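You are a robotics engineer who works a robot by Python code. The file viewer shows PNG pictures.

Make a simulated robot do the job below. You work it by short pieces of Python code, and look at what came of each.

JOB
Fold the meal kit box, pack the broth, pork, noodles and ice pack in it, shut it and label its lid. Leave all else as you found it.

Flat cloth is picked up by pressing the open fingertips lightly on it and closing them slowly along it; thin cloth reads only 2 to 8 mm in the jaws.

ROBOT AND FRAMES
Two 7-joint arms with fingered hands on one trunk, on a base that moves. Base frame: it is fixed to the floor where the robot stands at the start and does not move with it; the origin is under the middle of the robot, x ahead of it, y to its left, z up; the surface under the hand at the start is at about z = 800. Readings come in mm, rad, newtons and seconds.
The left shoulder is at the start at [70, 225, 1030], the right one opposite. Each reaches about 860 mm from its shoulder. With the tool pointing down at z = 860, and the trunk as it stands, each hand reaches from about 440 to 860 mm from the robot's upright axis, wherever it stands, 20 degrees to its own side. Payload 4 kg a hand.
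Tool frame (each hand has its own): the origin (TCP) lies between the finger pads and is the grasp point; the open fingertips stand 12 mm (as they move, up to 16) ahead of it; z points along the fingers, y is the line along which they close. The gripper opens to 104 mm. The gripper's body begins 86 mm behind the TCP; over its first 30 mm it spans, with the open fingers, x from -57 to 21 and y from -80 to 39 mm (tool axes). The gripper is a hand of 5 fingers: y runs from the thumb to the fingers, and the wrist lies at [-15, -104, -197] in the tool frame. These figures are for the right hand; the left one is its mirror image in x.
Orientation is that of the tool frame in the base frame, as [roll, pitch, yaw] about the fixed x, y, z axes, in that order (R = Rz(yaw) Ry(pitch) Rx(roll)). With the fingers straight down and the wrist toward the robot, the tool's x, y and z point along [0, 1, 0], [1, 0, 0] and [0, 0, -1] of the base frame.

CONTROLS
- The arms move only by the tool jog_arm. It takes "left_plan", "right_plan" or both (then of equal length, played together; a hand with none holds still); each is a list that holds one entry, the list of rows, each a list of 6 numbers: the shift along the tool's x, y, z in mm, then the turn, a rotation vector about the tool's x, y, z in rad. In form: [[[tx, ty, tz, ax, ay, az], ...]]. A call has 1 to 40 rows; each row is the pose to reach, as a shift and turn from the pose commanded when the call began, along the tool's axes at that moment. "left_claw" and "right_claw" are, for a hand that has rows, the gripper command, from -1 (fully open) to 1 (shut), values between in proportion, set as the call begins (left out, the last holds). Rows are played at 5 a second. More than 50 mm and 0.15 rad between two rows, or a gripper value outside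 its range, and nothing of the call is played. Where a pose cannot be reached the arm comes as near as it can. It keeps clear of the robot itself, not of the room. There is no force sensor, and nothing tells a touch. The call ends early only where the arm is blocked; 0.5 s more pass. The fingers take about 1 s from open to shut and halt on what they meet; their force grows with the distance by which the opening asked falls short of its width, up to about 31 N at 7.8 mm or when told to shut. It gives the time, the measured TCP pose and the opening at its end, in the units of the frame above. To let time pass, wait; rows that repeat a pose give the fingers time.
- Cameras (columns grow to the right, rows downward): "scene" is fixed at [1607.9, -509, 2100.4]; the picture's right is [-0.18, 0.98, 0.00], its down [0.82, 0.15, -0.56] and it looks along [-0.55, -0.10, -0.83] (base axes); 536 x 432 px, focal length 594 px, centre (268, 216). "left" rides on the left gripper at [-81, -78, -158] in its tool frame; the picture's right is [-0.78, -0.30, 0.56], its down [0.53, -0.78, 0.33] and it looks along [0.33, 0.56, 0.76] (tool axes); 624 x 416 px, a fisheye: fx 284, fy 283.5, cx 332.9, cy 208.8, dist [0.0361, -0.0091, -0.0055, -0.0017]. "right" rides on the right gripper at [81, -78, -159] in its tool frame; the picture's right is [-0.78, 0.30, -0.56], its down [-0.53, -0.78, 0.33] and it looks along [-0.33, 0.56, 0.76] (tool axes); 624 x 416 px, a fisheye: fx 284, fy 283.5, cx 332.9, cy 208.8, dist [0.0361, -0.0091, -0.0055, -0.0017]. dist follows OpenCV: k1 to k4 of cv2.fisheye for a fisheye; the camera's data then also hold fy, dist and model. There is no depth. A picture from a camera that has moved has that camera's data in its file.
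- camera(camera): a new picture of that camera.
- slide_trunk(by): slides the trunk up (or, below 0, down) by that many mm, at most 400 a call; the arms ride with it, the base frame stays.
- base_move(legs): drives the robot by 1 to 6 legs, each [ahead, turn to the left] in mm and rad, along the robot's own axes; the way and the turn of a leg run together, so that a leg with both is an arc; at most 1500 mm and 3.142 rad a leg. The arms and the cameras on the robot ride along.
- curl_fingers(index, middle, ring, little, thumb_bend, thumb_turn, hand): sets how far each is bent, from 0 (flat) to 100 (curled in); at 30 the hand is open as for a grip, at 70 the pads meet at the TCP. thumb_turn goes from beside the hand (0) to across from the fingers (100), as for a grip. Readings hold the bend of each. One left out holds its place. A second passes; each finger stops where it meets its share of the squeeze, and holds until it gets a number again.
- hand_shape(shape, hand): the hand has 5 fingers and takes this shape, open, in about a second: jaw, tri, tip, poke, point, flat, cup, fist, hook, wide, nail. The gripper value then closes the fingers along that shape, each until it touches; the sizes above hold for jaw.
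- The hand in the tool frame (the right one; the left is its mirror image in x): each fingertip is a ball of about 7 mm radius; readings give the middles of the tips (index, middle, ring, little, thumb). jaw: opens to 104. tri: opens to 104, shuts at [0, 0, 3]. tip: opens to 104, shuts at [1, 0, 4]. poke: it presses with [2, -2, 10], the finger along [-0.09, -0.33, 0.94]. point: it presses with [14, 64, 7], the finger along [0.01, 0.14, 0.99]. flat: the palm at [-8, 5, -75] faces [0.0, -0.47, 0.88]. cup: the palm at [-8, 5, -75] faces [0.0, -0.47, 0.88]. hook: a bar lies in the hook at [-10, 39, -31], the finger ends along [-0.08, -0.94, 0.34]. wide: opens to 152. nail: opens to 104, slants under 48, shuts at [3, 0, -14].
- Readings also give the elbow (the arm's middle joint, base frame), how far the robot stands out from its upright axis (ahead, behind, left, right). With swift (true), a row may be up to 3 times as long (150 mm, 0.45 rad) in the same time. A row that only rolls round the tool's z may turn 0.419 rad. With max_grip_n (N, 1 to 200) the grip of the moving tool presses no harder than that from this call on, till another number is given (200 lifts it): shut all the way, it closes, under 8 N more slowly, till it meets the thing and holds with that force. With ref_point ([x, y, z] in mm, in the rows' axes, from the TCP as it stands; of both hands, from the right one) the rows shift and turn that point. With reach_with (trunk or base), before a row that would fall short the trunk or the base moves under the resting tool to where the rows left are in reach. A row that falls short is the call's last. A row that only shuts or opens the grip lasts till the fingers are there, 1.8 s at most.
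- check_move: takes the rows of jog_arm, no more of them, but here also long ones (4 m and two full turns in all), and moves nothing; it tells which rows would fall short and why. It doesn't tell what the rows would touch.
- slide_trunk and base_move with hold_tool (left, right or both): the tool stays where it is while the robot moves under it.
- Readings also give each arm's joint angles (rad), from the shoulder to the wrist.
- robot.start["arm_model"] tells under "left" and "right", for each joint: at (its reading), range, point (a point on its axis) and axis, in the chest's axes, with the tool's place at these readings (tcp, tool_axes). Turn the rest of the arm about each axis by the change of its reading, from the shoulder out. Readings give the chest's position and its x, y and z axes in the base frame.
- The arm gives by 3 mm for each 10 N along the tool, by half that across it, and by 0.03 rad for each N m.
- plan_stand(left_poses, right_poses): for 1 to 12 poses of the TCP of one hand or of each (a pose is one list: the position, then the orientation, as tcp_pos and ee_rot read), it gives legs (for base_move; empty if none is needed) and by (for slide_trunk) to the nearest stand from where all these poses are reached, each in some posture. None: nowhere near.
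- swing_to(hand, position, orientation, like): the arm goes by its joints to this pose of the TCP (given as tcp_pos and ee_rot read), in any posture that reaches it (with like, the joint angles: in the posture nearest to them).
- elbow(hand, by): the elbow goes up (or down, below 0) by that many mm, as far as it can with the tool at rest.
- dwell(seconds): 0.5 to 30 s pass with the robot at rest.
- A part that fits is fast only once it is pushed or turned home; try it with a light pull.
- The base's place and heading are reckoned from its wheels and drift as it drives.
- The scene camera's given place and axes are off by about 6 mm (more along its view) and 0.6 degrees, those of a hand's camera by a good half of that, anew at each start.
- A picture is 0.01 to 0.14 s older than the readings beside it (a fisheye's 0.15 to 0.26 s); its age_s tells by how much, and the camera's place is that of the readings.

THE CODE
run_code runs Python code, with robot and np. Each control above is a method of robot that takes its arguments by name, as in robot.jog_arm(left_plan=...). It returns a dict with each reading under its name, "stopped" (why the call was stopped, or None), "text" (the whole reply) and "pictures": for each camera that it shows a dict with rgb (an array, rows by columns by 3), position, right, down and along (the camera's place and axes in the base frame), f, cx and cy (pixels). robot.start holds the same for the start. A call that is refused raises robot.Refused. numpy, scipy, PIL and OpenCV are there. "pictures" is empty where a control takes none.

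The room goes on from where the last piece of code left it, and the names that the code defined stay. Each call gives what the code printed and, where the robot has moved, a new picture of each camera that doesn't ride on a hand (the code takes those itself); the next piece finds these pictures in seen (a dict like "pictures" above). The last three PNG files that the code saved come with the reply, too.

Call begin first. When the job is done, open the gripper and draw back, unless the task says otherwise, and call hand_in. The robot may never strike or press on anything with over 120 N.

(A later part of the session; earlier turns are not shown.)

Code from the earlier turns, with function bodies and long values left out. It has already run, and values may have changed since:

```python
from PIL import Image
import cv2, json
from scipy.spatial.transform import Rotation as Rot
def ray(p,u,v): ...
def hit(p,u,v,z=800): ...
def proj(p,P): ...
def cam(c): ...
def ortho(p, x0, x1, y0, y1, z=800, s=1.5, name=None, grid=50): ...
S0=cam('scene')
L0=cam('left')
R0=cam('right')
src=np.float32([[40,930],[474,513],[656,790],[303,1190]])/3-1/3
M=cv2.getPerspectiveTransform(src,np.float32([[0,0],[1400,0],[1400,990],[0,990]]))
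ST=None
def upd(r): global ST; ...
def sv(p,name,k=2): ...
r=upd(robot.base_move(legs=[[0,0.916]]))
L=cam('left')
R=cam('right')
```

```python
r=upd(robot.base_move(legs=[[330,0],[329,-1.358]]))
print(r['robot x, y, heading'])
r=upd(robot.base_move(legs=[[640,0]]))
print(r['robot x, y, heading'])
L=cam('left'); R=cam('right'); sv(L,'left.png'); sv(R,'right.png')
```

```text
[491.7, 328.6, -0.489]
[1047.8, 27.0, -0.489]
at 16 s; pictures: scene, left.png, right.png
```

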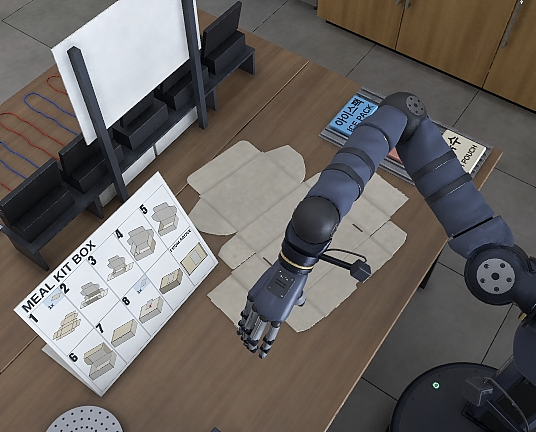

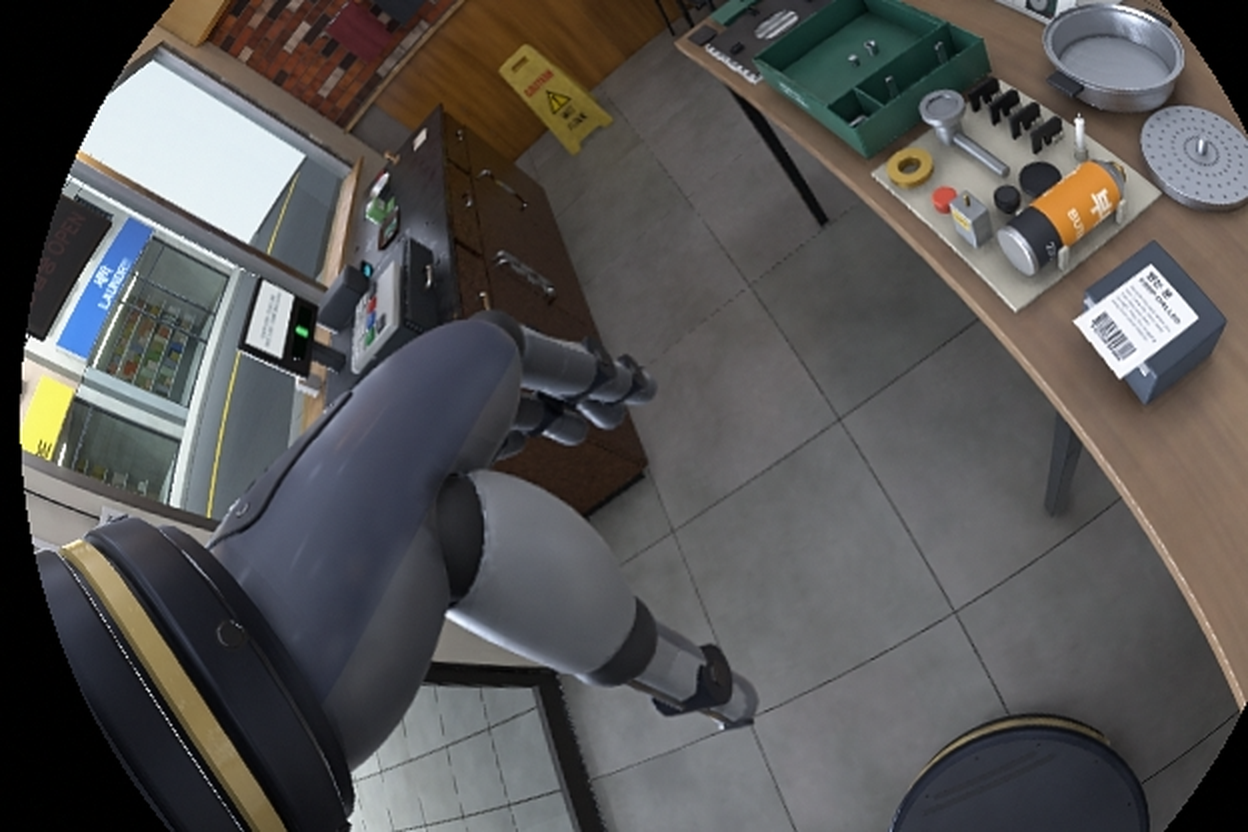

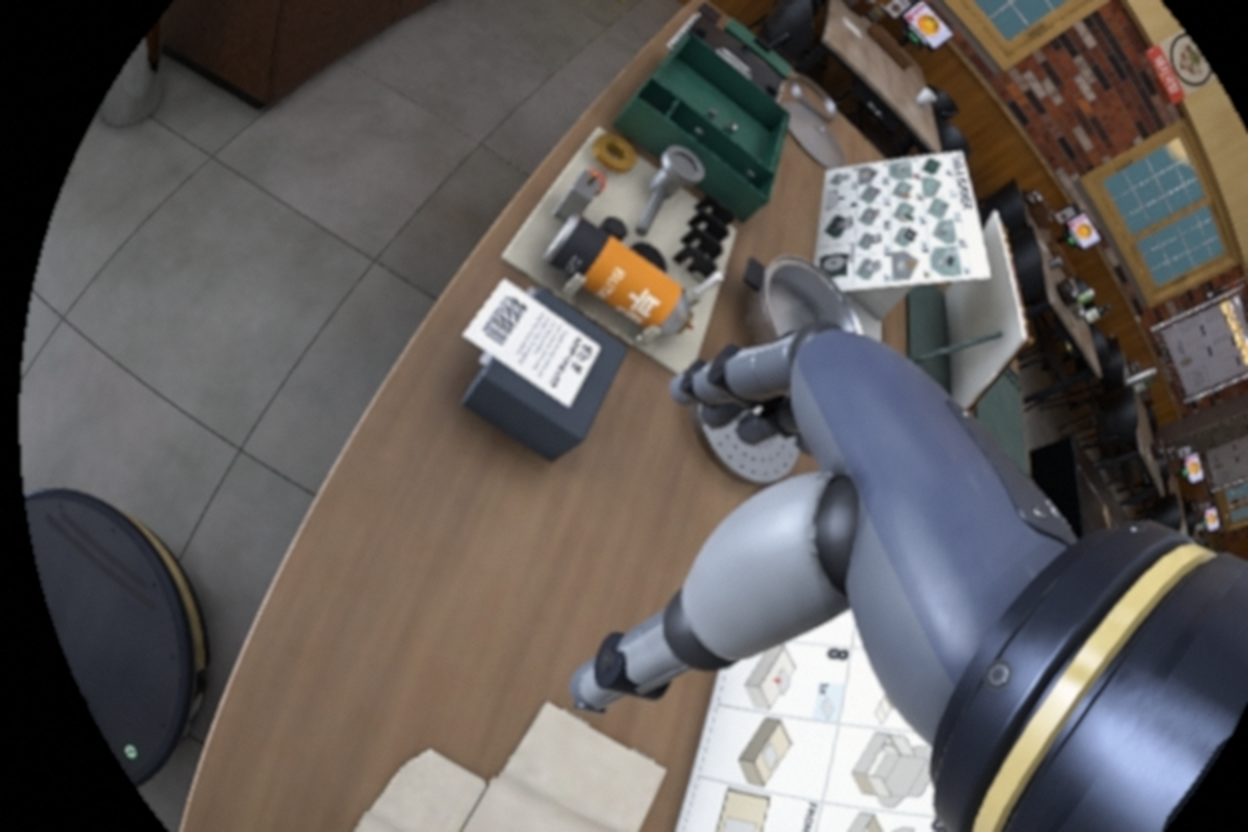

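```python
Llab=L; Rlab=R
r=upd(robot.base_move(legs=[[0,-1.518]]))
print(r['text'])
L=cam('left'); R=cam('right'); sv(L,'left.png'); sv(R,'right.png')
```

```text
t: 20.2
left_tcp_pos: [735.0, -361.1, 1270.2]
left_ee_rot: [3.141, 0.0, -0.492]
left_grip_width: 103.5
left_shape: jaw
left_bend: [30.0, 30.0, 30.0, 30.0, 30.0, 97.0]
left_fingertips: [[-5.6, 58.1, 3.3], [11.9, 58.7, 3.9], [27.7, 59.3, 0.1], [43.2, 58.0, -19.1], [-0.4, -58.9, 2.2]]
left_joint angles: [1.908, -0.072, -1.028, 1.339, 1.098, -2.012, 1.216]
left_elbow: [1035.4, -385.1, 1300.1]
right_tcp_pos: [450.2, -74.7, 1144.7]
right_ee_rot: [-3.141, -0.001, -0.49]
right_grip_width: 103.9
right_shape: jaw
right_bend: [30.0, 30.0, 30.0, 30.0, 30.0, 97.0]
right_fingertips: [[6.0, 57.5, 2.8], [-11.2, 59.0, 4.2], [-27.4, 59.2, 0.1], [-42.9, 56.6, -19.1], [-0.1, -58.5, 1.9]]
right_joint angles: [0.789, 2.107, -0.56, 2.018, 1.946, -1.026, 0.148]
right_elbow: [612.9, 303.4, 1302.9]
trunk travel left (down, up): [-675.0, 265.0]
robot x, y, heading: [1048.8, 32.3, -2.063]
stands out: [574.0, 270.0, 308.0, 583.0]
chest position: [1049.7, 35.6, 1179.6]
chest axes: [[-0.4724, -0.8814, 0.0], [0.8814, -0.4724, 0.0005], [-0.0004, 0.0003, 1.0]]
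at 20 s; pictures: scene, left.png, right.png
```

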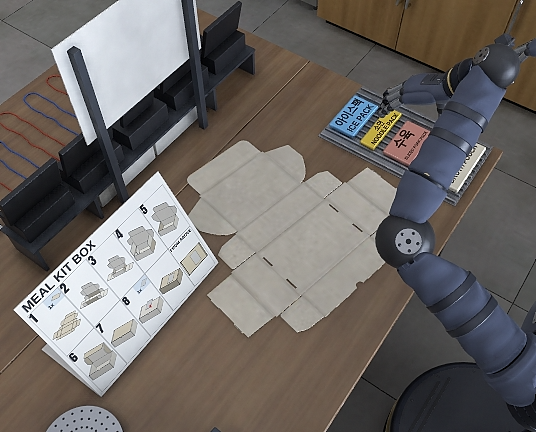

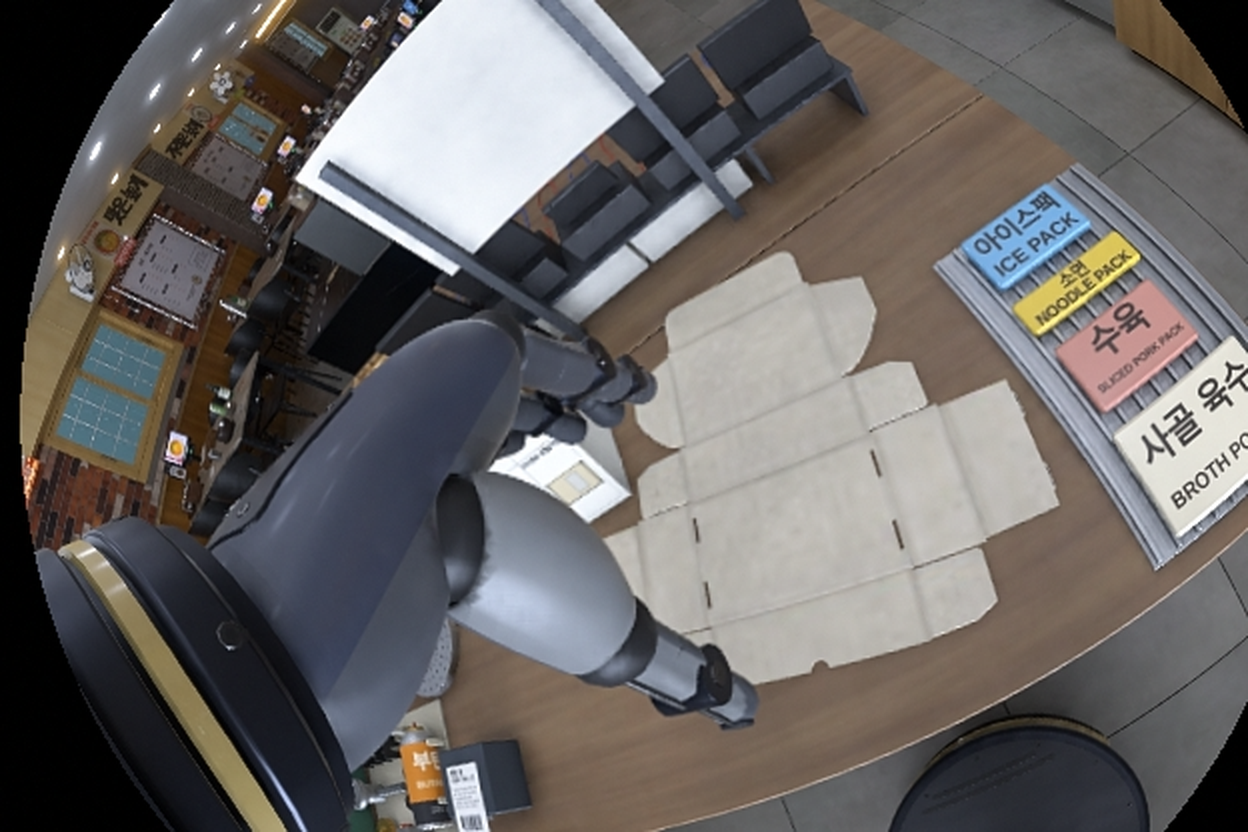

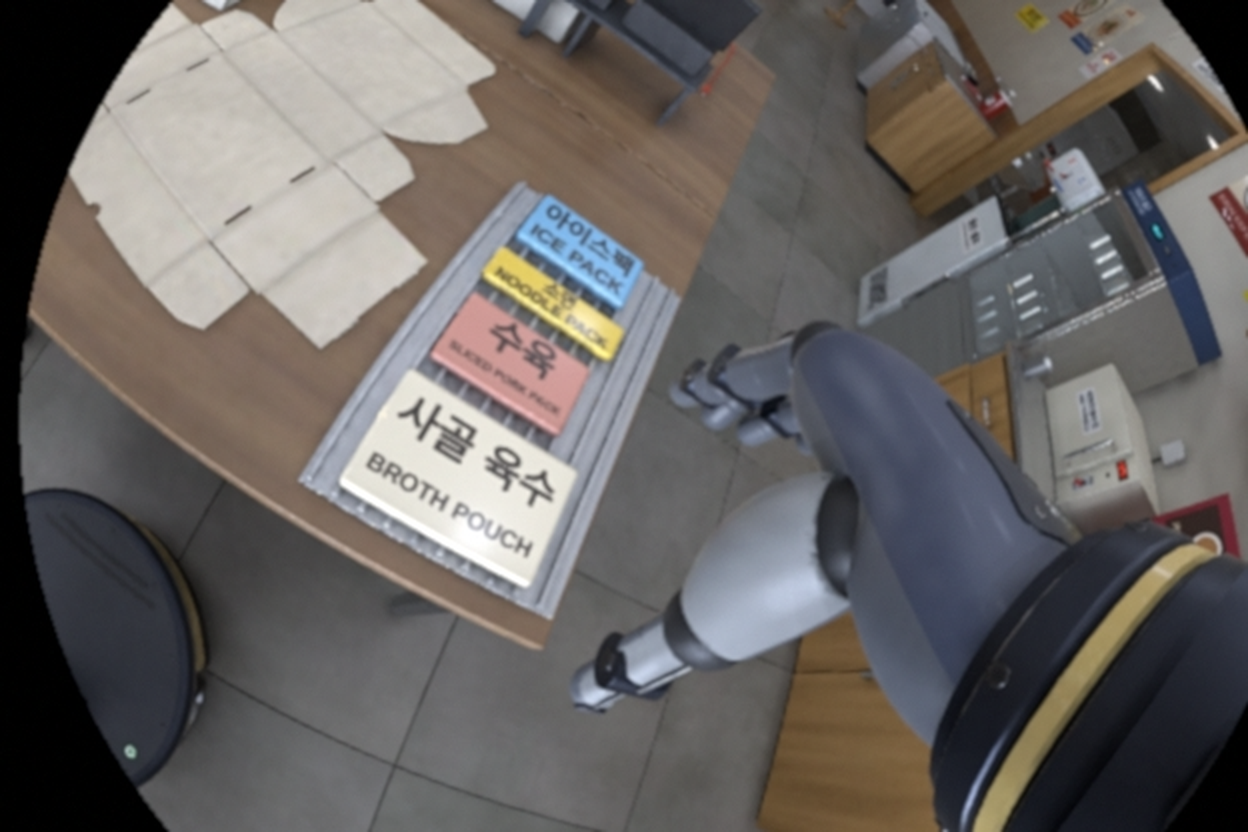

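```python
def Rz(a): return Rot.from_euler('z',a).as_matrix()
def setW(x,y,h):
    global WR,WO
    WR=Rz(h); WO=np.array([x,y,0.])
def toW(P): return (np.array(P,float)-WO)@WR
def toB(P): return np.array(P,float)@WR.T+WO
def picW(p):
    q=dict(p); q['position']=toW(p['position'])
    for k in ['right','down','along']: q[k]=np.array(p[k])@WR
    return q
setW(*ST['robot x, y, heading'])
def ortho(p,x0,x1,y0,y1,z=800,s=1.5,name=None,grid=50):
    # picture: up=+x, left=+y (as the robot sees it)
    xs=np.arange(x1,x0,-1/s); ys=np.arange(y1,y0,-1/s)
    Y,X=np.meshgrid(ys,xs); P=np.stack([X.ravel(),Y.ravel(),np.full(X.size,z)],-1)
    uv=proj(p,P).astype(np.float32)
    im=np.ascontiguousarray(cv2.remap(p['rgb'],uv[:,0].reshape(X.shape),uv[:,1].reshape(X.shape),cv2.INTER_CUBIC))
    if grid:
        ov=im.copy(); gx=range(int(np.ceil(x0/grid)*grid),int(x1),grid); gy=range(int(np.ceil(y0/grid)*grid),int(y1),grid)
        for x in gx: cv2.line(ov,(0,int(round((x1-x)*s))),(im.shape[1],int(round((x1-x)*s))),(0,255,255),1)
        for y in gy: cv2.line(ov,(int(round((y1-y)*s)),0),(int(round((y1-y)*s)),im.shape[0]),(0,255,255),1)
        im=cv2.addWeighted(ov,0.3,im,0.7,0)
        for x in gx: cv2.putText(im,str(x),(2,int((x1-x)*s)-2),0,0.4,(255,255,0),1)
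        for y in gy: cv2.putText(im,str(y),(int((y1-y)*s)+2,12),0,0.4,(255,255,0),1)
    if name: Image.fromarray(im).save(name)
    return im
ortho(picW(L),300,1200,-700,600,s=1.1,name='o.png');ortho(picW(R),300,1200,-700,600,s=1.1,name='o2.png');ortho(picW(S0),300,1200,-700,600,s=1.1,name='o3.png');
```

```text
at 20 s; pictures: o.png, o2.png, o3.png
```

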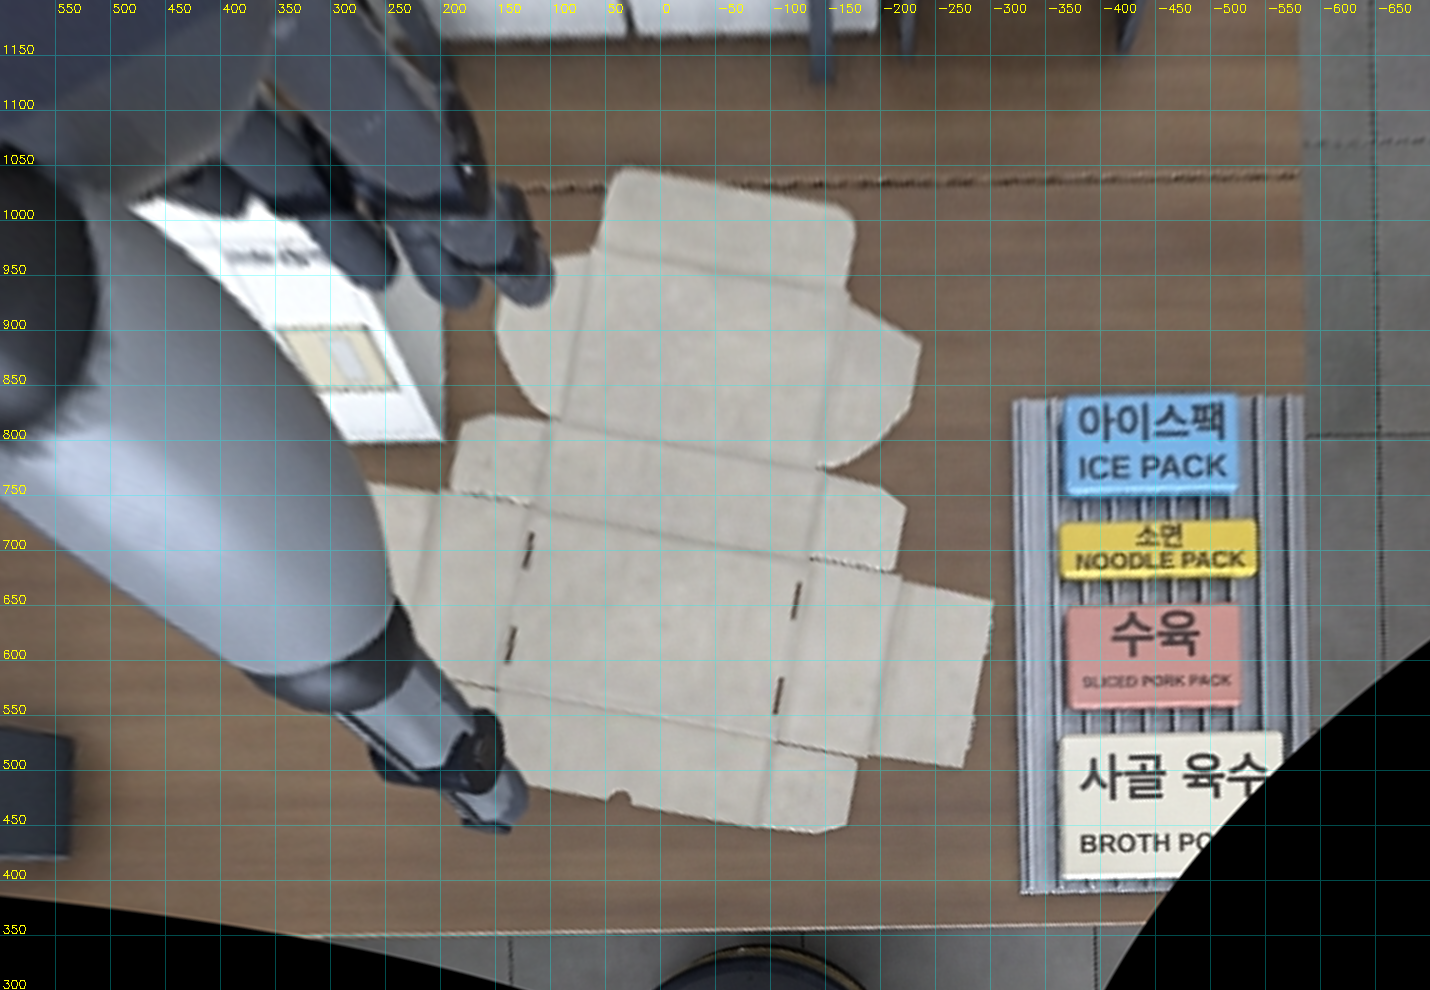

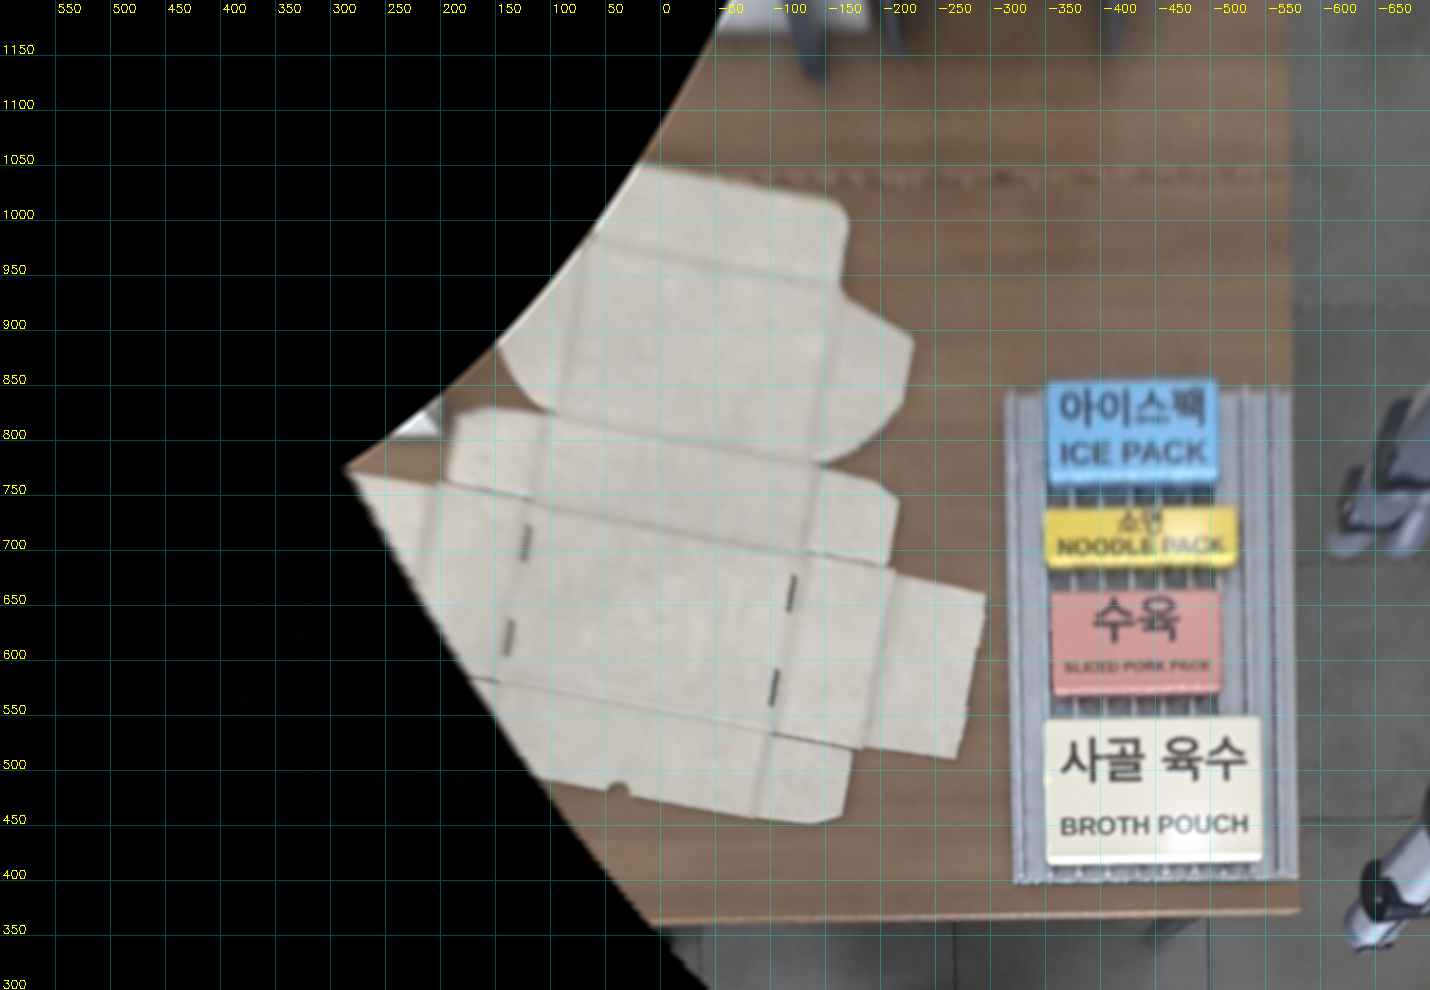

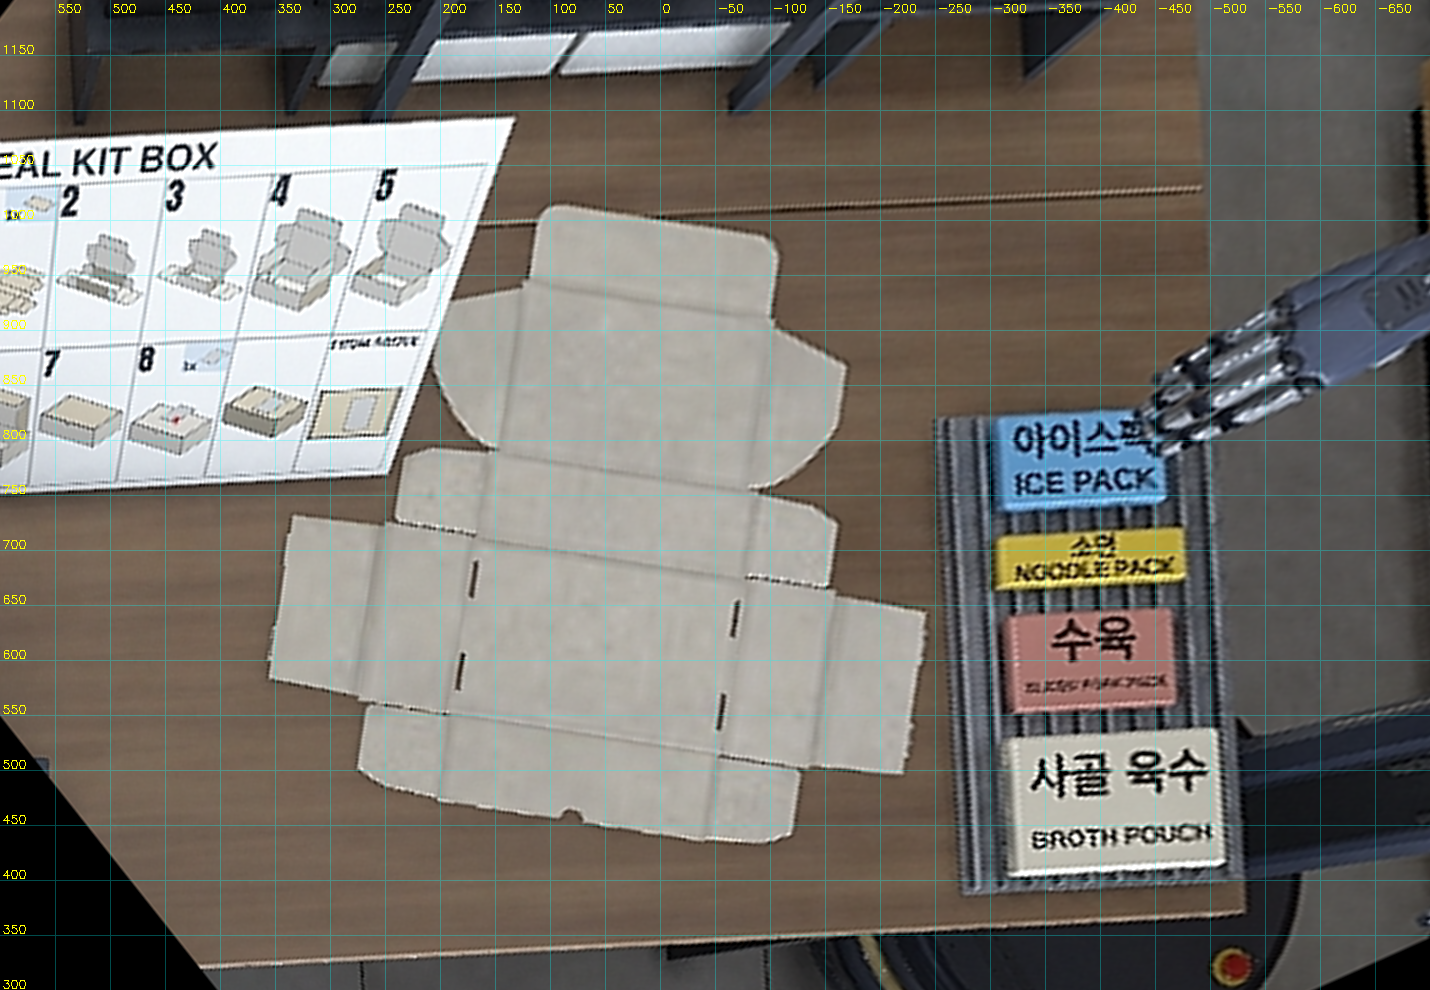

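```python
AM=robot.start['arm_model']
def fk(h,q,full=False):
    m=AM[h]; R=np.eye(3); t=np.zeros(3); pts=[]; axs=[]
    for i in range(7):
        p=R@np.array(m['point'][i])+t; a=R@np.array(m['axis'][i]); a/=np.linalg.norm(a)
        pts.append(p); axs.append(a)
        Ri=Rot.from_rotvec(a*(q[i]-m['at'][i])).as_matrix()
        R=Ri@R; t=Ri@(t-p)+p
    P=R@np.array(m['tcp'])+t; T=R@np.array(m['tool_axes']).T
    return (P,T,np.array(pts),np.array(axs)) if full else (P,T)
def chestW():
    return toW(ST['chest position']), WR.T@np.array(ST['chest axes']).T
def pose(h):
    return toW(ST[h+'_tcp_pos']), WR.T@Rot.from_euler('xyz',ST[h+'_ee_rot']).as_matrix()
def ik(h,P,T,q0,cz=None,iters=100,margin=0.05):
    c,C=chestW()
    if cz is not None: c=c.copy(); c[2]=cz
    P=C.T@(np.array(P,float)-c); T=C.T@T
    q=np.array(q0,float); rg=np.array(AM[h]['range']); lo=rg[:,0]+margin; hi=rg[:,1]-margin; mid=(lo+hi)/2
    for it in range(iters):
        p,t,pts,axs=fk(h,q,True)
        e=np.r_[(P-p)/300,Rot.from_matrix(T@t.T).as_rotvec()]
        J=np.vstack([np.cross(axs,p-pts).T/300,axs.T])
        free=np.ones(7)
        for k in range(2):
            Jf=J*free; Ji=Jf.T@np.linalg.inv(Jf@Jf.T+1e-3*np.eye(6))
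            g=-((q-mid)/((hi-lo)/2))**5*0.15*(it<iters-15)
            dq=Ji@e+(np.eye(7)-Ji@Jf)@(g*free)
            free=np.where(((q<=lo+1e-6)&(dq<0))|((q>=hi-1e-6)&(dq>0)),0,free)
        n=np.abs(dq).max()
        if n>0.3: dq*=0.3/n
        q=np.clip(q+dq,lo,hi)
    p,t,pts,axs=fk(h,q,True)
    return q,np.linalg.norm(P-p),np.linalg.norm(Rot.from_matrix(T@t.T).as_rotvec()),pts@C.T+c
for h in ['left','right']:
    c,C=chestW(); p,t=fk(h,ST[h+'_joint angles']); print(C@p+c,pose(h)[0])
SH={}
for s in ['tri','tip','poke','point','flat','cup','fist','hook','wide','nail','jaw']:
    r=upd(robot.hand_shape(shape=s,hand='right')); SH[s]=(r['right_bend'],r['right_fingertips']); print(s,r['right_bend'],r['right_fingertips'],r['right_grip_width'])
```

```text
[ 494.3  -91.7 1269.4] [ 495.   -90.6 1270.2]
[ 377.5 -477.8 1145.6] [ 377.2 -477.  1144.7]
tri [31.0, 30.0, 93.0, 92.0, 30.0, 97.0] [[7.8, 57.6, 3.1], [-8.8, 59.1, 3.5], [-25.3, -7.2, -53.6], [-36.0, -9.9, -55.6], [-0.1, -58.5, 1.9]] 102.2
tip [31.0, 92.0, 95.0, 96.0, 30.0, 97.0] [[0.8, 57.4, 2.1], [-9.0, -3.8, -45.6], [-24.7, -7.6, -54.8], [-36.1, -8.9, -62.3], [-0.1, -58.5, 1.9]] 98.5
poke [68.0, 92.0, 92.0, 92.0, 100.0, 95.0] [[2.4, 6.4, 4.6], [-8.9, -2.7, -45.3], [-24.4, -6.7, -50.4], [-38.1, -7.6, -55.7], [9.5, 1.4, -38.6]] 0.0
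point [28.0, 96.0, 96.0, 97.0, 98.0, 60.0] [[13.7, 63.9, 0.2], [-9.2, -8.1, -51.6], [-25.2, -10.6, -57.1], [-37.2, -9.6, -61.8], [18.2, 32.8, -26.6]] 0.0
flat [0.0, 6.0, 8.0, 14.0, 32.0, 20.0] [[11.4, 95.4, -23.2], [-10.9, 97.9, -11.2], [-32.3, 89.1, -13.9], [-56.0, 66.8, -29.3], [40.2, 56.8, -47.0]] 0.0
cup [0.0, 0.0, 0.0, 0.0, 70.0, 7.0] [[18.6, 98.7, -29.3], [-10.1, 108.3, -24.3], [-38.2, 101.8, -27.5], [-63.5, 77.0, -39.5], [51.8, 43.1, -36.1]] 57.1
fist [99.0, 97.0, 96.0, 97.0, 88.0, 65.0] [[5.4, -5.4, -56.2], [-10.2, -8.0, -53.1], [-25.1, -10.1, -57.6], [-36.2, -10.2, -62.4], [20.5, 20.7, -19.5]] 0.0
hook [56.0, 50.0, 56.0, 63.0, 77.0, 17.0] [[7.2, 35.0, -15.3], [-9.3, 38.4, -8.0], [-29.5, 32.5, -13.9], [-46.1, 25.6, -28.5], [49.1, 48.0, -41.8]] 40.1
wide [15.0, 17.0, 18.0, 3.0, 0.0, 80.0] [[5.5, 82.0, -14.3], [-11.7, 81.1, -12.3], [-27.2, 76.2, -13.9], [-45.4, 75.5, -35.1], [4.5, -79.0, -11.6]] 127.5
nail [32.0, 92.0, 93.0, 92.0, 31.0, 97.0] [[-0.5, 57.6, 1.6], [-9.0, -2.6, -45.8], [-25.5, -6.3, -51.7], [-37.3, -8.4, -55.5], [0.8, -59.5, 0.8]] 95.5
jaw [31.0, 33.0, 35.0, 40.0, 33.0, 97.0] [[6.0, 56.1, 4.3], [-10.5, 55.6, 4.1], [-26.5, 53.1, 2.4], [-42.7, 48.4, -15.0], [-0.1, -58.7, 1.4]] 96.8
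at 33 s; pictures: scene
```

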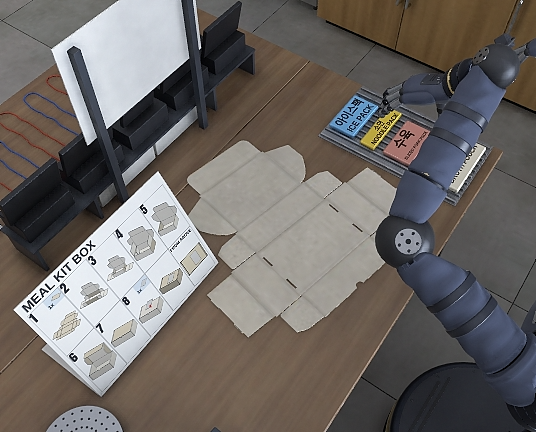

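```python
D0=np.array([[0,1,0],[1,0,0],[0,0,-1.]]).T
def ori(yaw=0,pitch=0,roll=0):
    return Rot.from_euler('ZYX',[yaw,-pitch,roll],degrees=True).as_matrix()@D0
CMD={}
def sync(h=None):
    for k in ([h] if h else ['left','right']): CMD[k]=pose(k)
sync()
def V(*a): return np.array(a,float)
def interp(A,B,n):
    rv=Rot.from_matrix(B[1]@A[1].T).as_rotvec()
    return [(A[0]+(B[0]-A[0])*i/n, Rot.from_rotvec(rv*i/n).as_matrix()@A[1]) for i in range(1,n+1)]
def nsteps(A,B,step,rstep):
    return max(1,int(np.ceil(max(np.linalg.norm(B[0]-A[0])/step,np.linalg.norm(Rot.from_matrix(B[1]@A[1].T).as_rotvec())/rstep)-1e-9)))
def rows(h,path):
    P0,T0=CMD[h]
    return [[float(v) for v in np.r_[T0.T@(P-P0),Rot.from_matrix(T0.T@T).as_rotvec()]] for P,T in path]
def play(paths,claw=None,**kw):
    n=max(len(p) for p in paths.values())
    paths={h:list(p)+[p[-1]]*(n-len(p)) for h,p in paths.items()}
    for i in range(0,n,40):
        a=dict(kw)
        for h,p in paths.items():
            a[h+'_plan']=[rows(h,p[i:i+40])]
            if claw and h in claw and i==0: a[h+'_claw']=claw[h]
        r=upd(robot.jog_arm(**a))
        bad=bool(r.get('stopped'))
        for h,p in paths.items():
            CMD[h]=p[min(i+39,n-1)]
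            e=pose(h)[0]-CMD[h][0]; er=np.linalg.norm(Rot.from_matrix(pose(h)[1]@CMD[h][1].T).as_rotvec())
            if np.linalg.norm(e)>3 or er>0.03: print(h,'err',e,round(er,3))
        if bad:
            print(r['text'][:400]); 
            for h in paths: sync(h)
            return False
    return True
def go(left=None,right=None,step=30,rstep=0.12,claw=None,hold=0,**kw):
    # each: (P,T) or list of them; T None keeps the orientation
    W={}
    for h,w in (('left',left),('right',right)):
        if w is None: continue
        if isinstance(w,tuple): w=[w]
        cur=CMD[h]; l=[cur]
        for P,T in w:
            cur=(np.array(P,float) if P is not None else cur[0], T if T is not None else cur[1]); l.append(cur)
        W[h]=l
    m=max(len(l) for l in W.values())
    for h in W: W[h]+= [W[h][-1]]*(m-len(W[h]))
    paths={h:[] for h in W}
    for i in range(m-1):
        n=max(nsteps(W[h][i],W[h][i+1],step,rstep) for h in W)
        for h in W: paths[h]+=interp(W[h][i],W[h][i+1],n)
    for h in W: paths[h]+=[paths[h][-1]]*hold
    return play(paths,claw,**kw)
def swing(h,P,T,like=None):
    a=dict(hand=h,position=[float(v) for v in toB(P)],orientation=[float(v) for v in Rot.from_matrix(WR@T).as_euler('xyz')])
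    if like is not None: a['like']=[float(v) for v in like]
    r=upd(robot.swing_to(**a)); CMD[h]=(np.array(P,float),T)
    print(h,'swing err',pose(h)[0]-P,np.round(ST[h+'_joint angles'],2).tolist())
def bestik(h,P,T,cz=None,n=10,seed=0):
    rg=np.array(AM[h]['range']); rs=np.random.RandomState(seed); out=[]
    for i in range(n):
        q0=np.array(ST[h+'_joint angles']) if i==0 else rg[:,0]+(rg[:,1]-rg[:,0])*rs.uniform(.15,.85,7)
        q,e,er,pts=ik(h,P,T,q0,cz,iters=70)
        if e<2 and er<0.02:
            mg=np.min(np.minimum(q-rg[:,0],rg[:,1]-q)); out.append((mg,q,pts))
    return out
CAMT={'left':(V(-81,-78,-158),np.array([[-0.78,-0.30,0.56],[0.53,-0.78,0.33],[0.33,0.56,0.76]]).T),'right':(V(81,-78,-159),np.array([[-0.78,0.30,-0.56],[-0.53,-0.78,0.33],[-0.33,0.56,0.76]]).T)}
def wc(c): return picW(cam(c))
for h,P,T in [('left',V(560,250,1050),ori(0,0)),('right',V(560,-250,1050),ori(0,0)),('left',V(640,440,1130),ori(0,10)),('left',V(600,100,830),ori(0,0)),('left',V(600,150,830),ori(-60,0)),('left',V(600,150,830),ori(-90,30))]:
    for cz in [1030,1180,1330]:
        o=bestik(h,P,T,cz,n=6); print(h,P,cz,[(round(m,2),np.round(q,1).tolist(),np.round(p[3]).tolist()) for m,q,p in sorted(o,key=lambda a:-a[0])[:2]])
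```

```text
left [ 560.  250. 1050.] 1030 [(np.float64(0.54), [2.1, 0.9, -1.6, 1.7, -1.7, 1.5, -2.3], [254.0, 475.0, 1138.0]), (np.float64(0.48), [2.0, 0.9, -1.5, 1.7, 1.4, -1.5, 0.8], [263.0, 474.0, 1121.0])]
left [ 560.  250. 1050.] 1180 [(np.float64(0.58), [1.5, 1.0, -1.3, 1.9, 1.1, -1.4, 0.9], [258.0, 494.0, 1179.0]), (np.float64(0.58), [1.8, 1.0, -1.6, 1.9, -1.9, 1.3, -2.2], [251.0, 497.0, 1217.0])]
left [ 560.  250. 1050.] 1330 [(np.float64(0.59), [1.1, 1.0, -1.2, 1.9, 0.8, -1.2, 1.0], [243.0, 492.0, 1247.0]), (np.float64(0.56), [1.4, 1.0, -1.6, 1.9, -2.3, 1.1, -2.0], [254.0, 495.0, 1298.0])]
right [ 560. -250. 1050.] 1030 [(np.float64(0.54), [2.1, 0.9, -1.6, 1.7, -1.7, 1.5, -2.3], [255.0, -475.0, 1138.0]), (np.float64(0.24), [-0.6, 2.3, 0.9, 1.7, 1.7, -1.1, 0.8], [212.0, -455.0, 1219.0])]
right [ 560. -250. 1050.] 1180 [(np.float64(0.58), [1.8, 1.0, -1.6, 1.9, -1.9, 1.3, -2.2], [251.0, -497.0, 1217.0]), (np.float64(0.26), [-0.7, 2.3, 0.7, 1.9, 1.4, -0.8, 1.1], [234.0, -461.0, 1341.0])]
right [ 560. -250. 1050.] 1330 [(np.float64(0.56), [1.4, 1.0, -1.6, 1.9, -2.3, 1.1, -2.0], [254.0, -496.0, 1298.0]), (np.float64(0.12), [-1.0, 2.4, 0.6, 1.9, 0.9, -0.6, 1.6], [291.0, -440.0, 1444.0])]
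left [ 640.  440. 1130.] 1030 [(np.float64(0.55), [1.9, 0.9, -1.2, 1.1, 1.3, -1.5, 0.1], [264.0, 478.0, 1109.0]), (np.float64(0.3), [2.3, -0.1, 1.8, 1.1, 1.6, 1.3, 2.1], [323.0, 211.0, 1238.0])]
left [ 640.  440. 1130.] 1180 [(np.float64(0.78), [1.5, 1.1, -1.0, 1.4, 1.2, -1.2, 0.3], [228.0, 513.0, 1174.0]), (np.float64(0.24), [2.1, -0.2, 2.0, 1.4, 1.8, 1.1, 1.8], [348.0, 189.0, 1349.0])]
left [ 640.  440. 1130.] 1330 [(np.float64(1.0), [1.1, 1.2, -1.0, 1.5, 1.1, -0.9, 0.4], [201.0, 522.0, 1275.0]), (np.float64(0.31), [1.5, 1.2, -1.6, 1.5, -1.9, 0.7, -2.7], [201.0, 527.0, 1324.0])]
left [600. 100. 830.] 1030 [(np.float64(0.77), [1.7, 0.6, -1.8, 1.7, -2.1, 1.2, -1.8], [352.0, 387.0, 1070.0]), (np.float64(0.62), [1.5, 0.6, -1.5, 1.7, 0.9, -1.4, 1.2], [352.0, 390.0, 1005.0])]
left [600. 100. 830.] 1180 [(np.float64(0.76), [1.1, 0.5, -1.4, 1.6, 0.6, -1.2, 1.2], [328.0, 376.0, 1045.0]), (np.float64(0.45), [1.4, 0.5, -1.8, 1.6, -2.4, 1.1, -1.7], [358.0, 373.0, 1131.0])]
left [600. 100. 830.] 1330 [(np.float64(0.8), [0.8, 0.4, -1.3, 1.3, 0.3, -1.0, 1.2], [296.0, 335.0, 1119.0]), (np.float64(0.21), [1.1, 0.4, -1.9, 1.3, -2.6, 0.8, -1.6], [349.0, 332.0, 1195.0])]
left [600. 150. 830.] 1030 [(np.float64(0.8), [1.2, 0.7, -1.1, 1.5, 1.5, -1.2, -0.4], [317.0, 427.0, 956.0]), (np.float64(0.24), [1.5, 0.8, -1.5, 1.5, -1.4, 1.0, 2.8], [317.0, 440.0, 1015.0])]
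left [600. 150. 830.] 1180 [(np.float64(1.03), [1.0, 0.7, -1.1, 1.4, 1.4, -1.0, -0.5], [298.0, 414.0, 1039.0]), (np.float64(0.44), [0.8, 0.5, -0.7, 1.4, -1.9, 1.2, 2.6], [284.0, 383.0, 988.0])]
left [600. 150. 830.] 1330 [(np.float64(0.89), [0.8, 0.5, -1.1, 1.0, 1.5, -0.8, -0.9], [292.0, 364.0, 1132.0]), (np.float64(0.8), [1.1, 0.5, -1.7, 1.0, -1.1, 0.5, 2.2], [328.0, 372.0, 1192.0])]
left [600. 150. 830.] 1030 [(np.float64(0.84), [1.5, 0.7, -1.6, 1.1, -0.4, 1.2, 1.6], [323.0, 431.0, 999.0]), (np.float64(0.52), [1.0, 0.5, -0.6, 1.1, 2.0, -1.5, -1.3], [315.0, 388.0, 885.0])]
left [600. 150. 830.] 1180 [(np.float64(0.76), [1.2, 0.6, -1.6, 0.8, -0.3, 1.2, 1.3], [334.0, 387.0, 1073.0]), (np.float64(0.54), [0.9, 0.4, -0.6, 0.8, 1.9, -1.5, -1.6], [307.0, 350.0, 991.0])]
left [600. 150. 830.] 1330 []
at 33 s; pictures: none, as the robot has not moved
```

```python
QN=[1.5,1.0,-1.3,1.9,1.1,-1.4,0.9]
swing('left',V(560,250,1130),ori(0,0),QN)
swing('right',V(560,-250,1100),ori(0,0),QN)
upd(robot.hand_shape(shape='fist',hand='left'))
go(left=(V(640,540,1100),ori(0,15)))
L=wc('left'); sv(L,'left.png',2.5); R=wc('right'); sv(R,'right.png')
print(ST['chest position'],ST['left_joint angles'])
```

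```text
left swing err [-0.5  0.9 -0.2] [1.6, 0.95, -1.15, 1.86, 1.21, -1.57, 0.84]
right swing err [1.5 0.2 0. ] [1.52, 0.98, -1.17, 1.9, 1.16, -1.51, 0.86]
[1051.3, 34.5, 1197.1] [1.319, 1.229, -0.99, 1.264, 1.403, -0.965, -0.023]
at 43 s; pictures: scene, left.png, right.png
```

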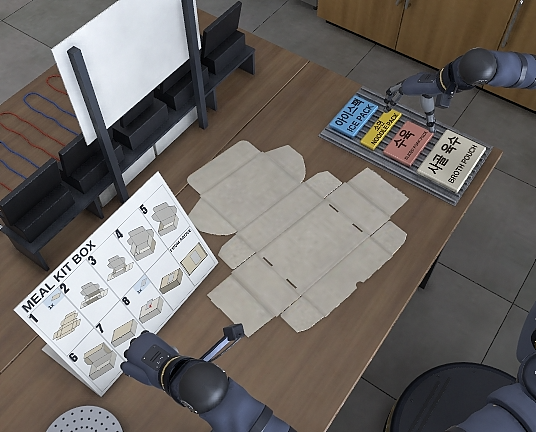

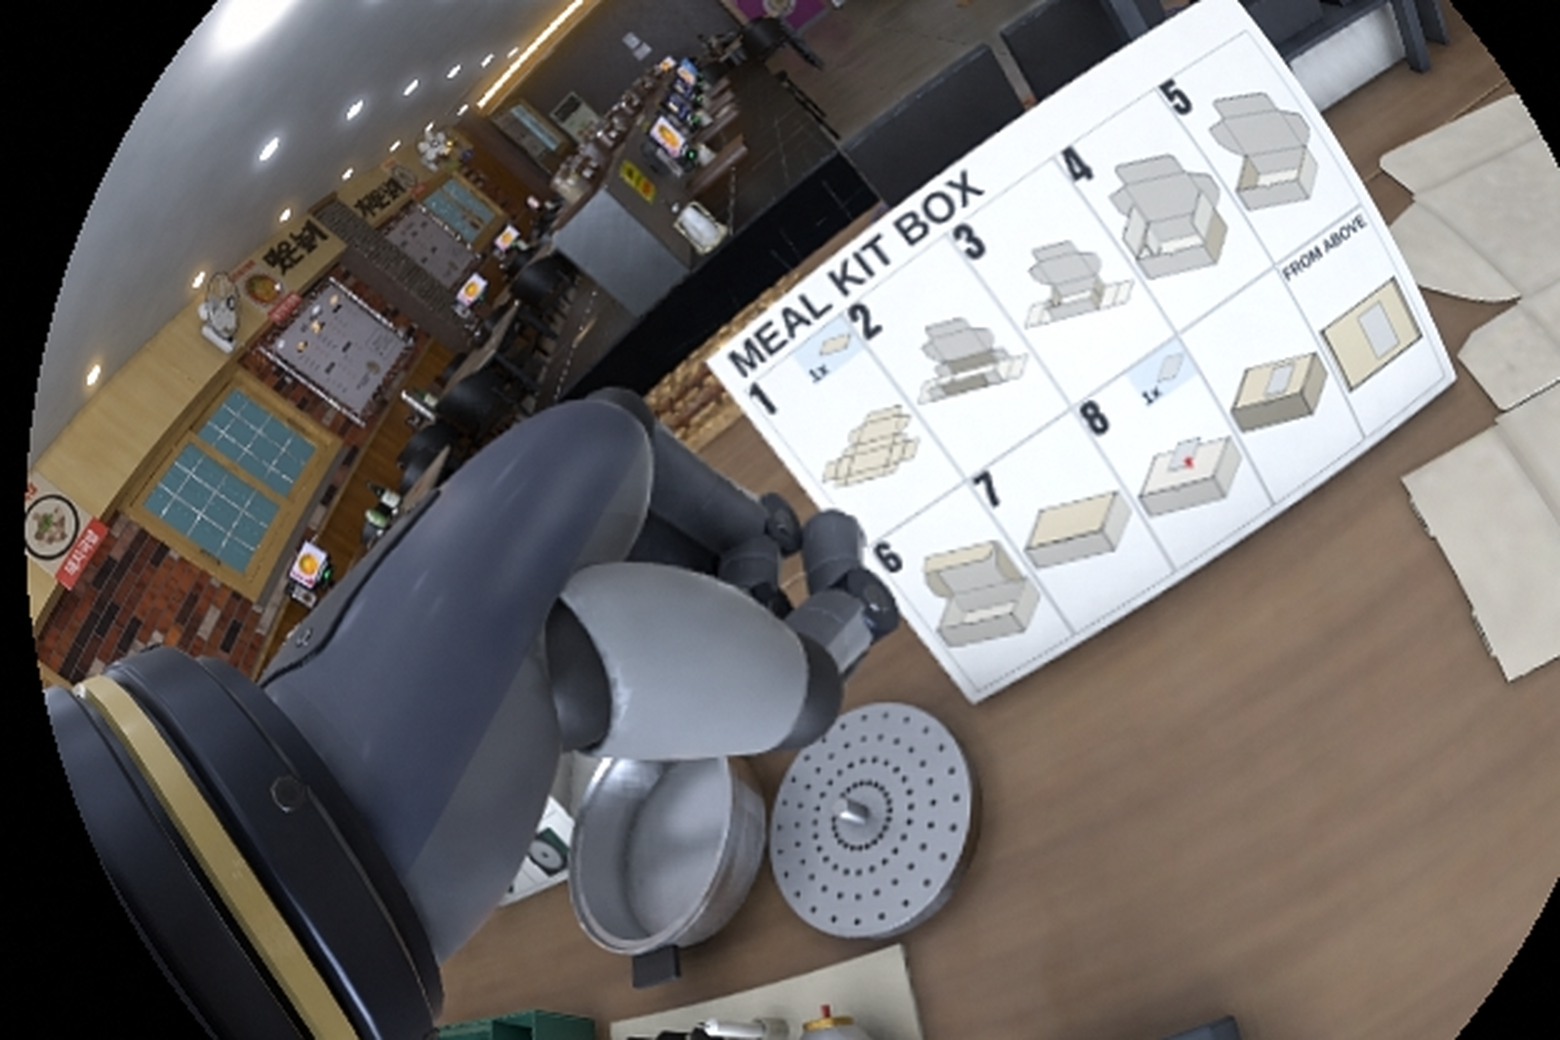

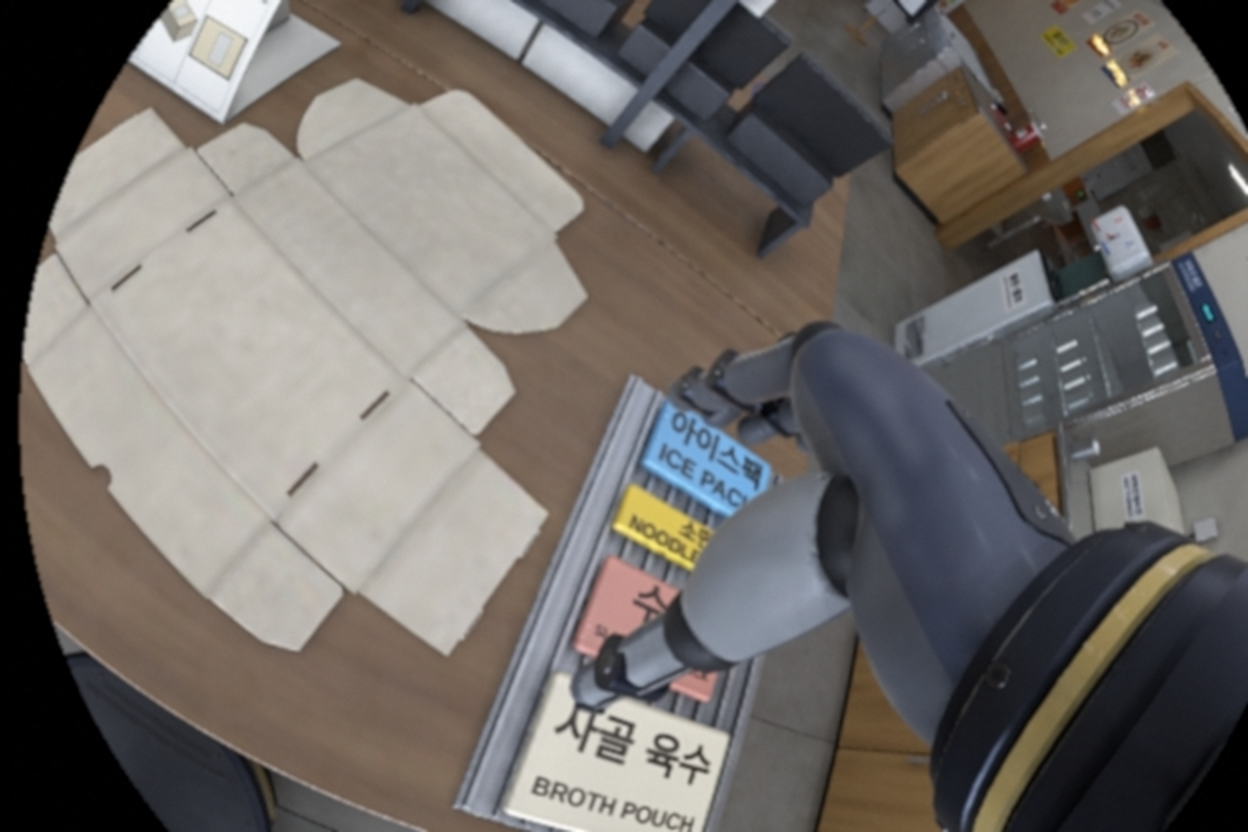

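```python
def px(u,v,k): return ((u+.5)/k-.5,(v+.5)/k-.5)
bl=hit(L,*px(978,700,2.5),802); br=hit(L,*px(1455,378,2.5),802); print(bl,br)
d=ray(L,*px(708,362,2.5)); e=(br-bl)/np.linalg.norm(br-bl); tl=L['position']+d*((bl-L['position'])@e)/(d@e); print(tl)
def planeview(p,O,ex,ey,w,h,s,name):
    U,Vv=np.meshgrid(np.arange(0,w,1/s),np.arange(0,h,1/s)); P=O+U.reshape(-1,1)*ex+Vv.reshape(-1,1)*ey
    uv=proj(p,P).astype(np.float32); im=cv2.remap(p['rgb'],uv[:,0].reshape(U.shape),uv[:,1].reshape(U.shape),cv2.INTER_CUBIC); Image.fromarray(im).save(name); return im
ey=(bl-tl)/np.linalg.norm(bl-tl); CARD=(bl,br,tl)
go(left=(V(780,480,1010),ori(0,20)))
L=wc('left'); sv(L,'left.png',2.5); planeview(L,tl,e,ey,np.linalg.norm(br-bl),np.linalg.norm(bl-tl),3.6,'card.png');
```

```text
[789.  612.6 802. ] [796. 189. 802.]
[ 931.6  615.  1070.4]
at 45 s; pictures: scene, left.png, card.png
```

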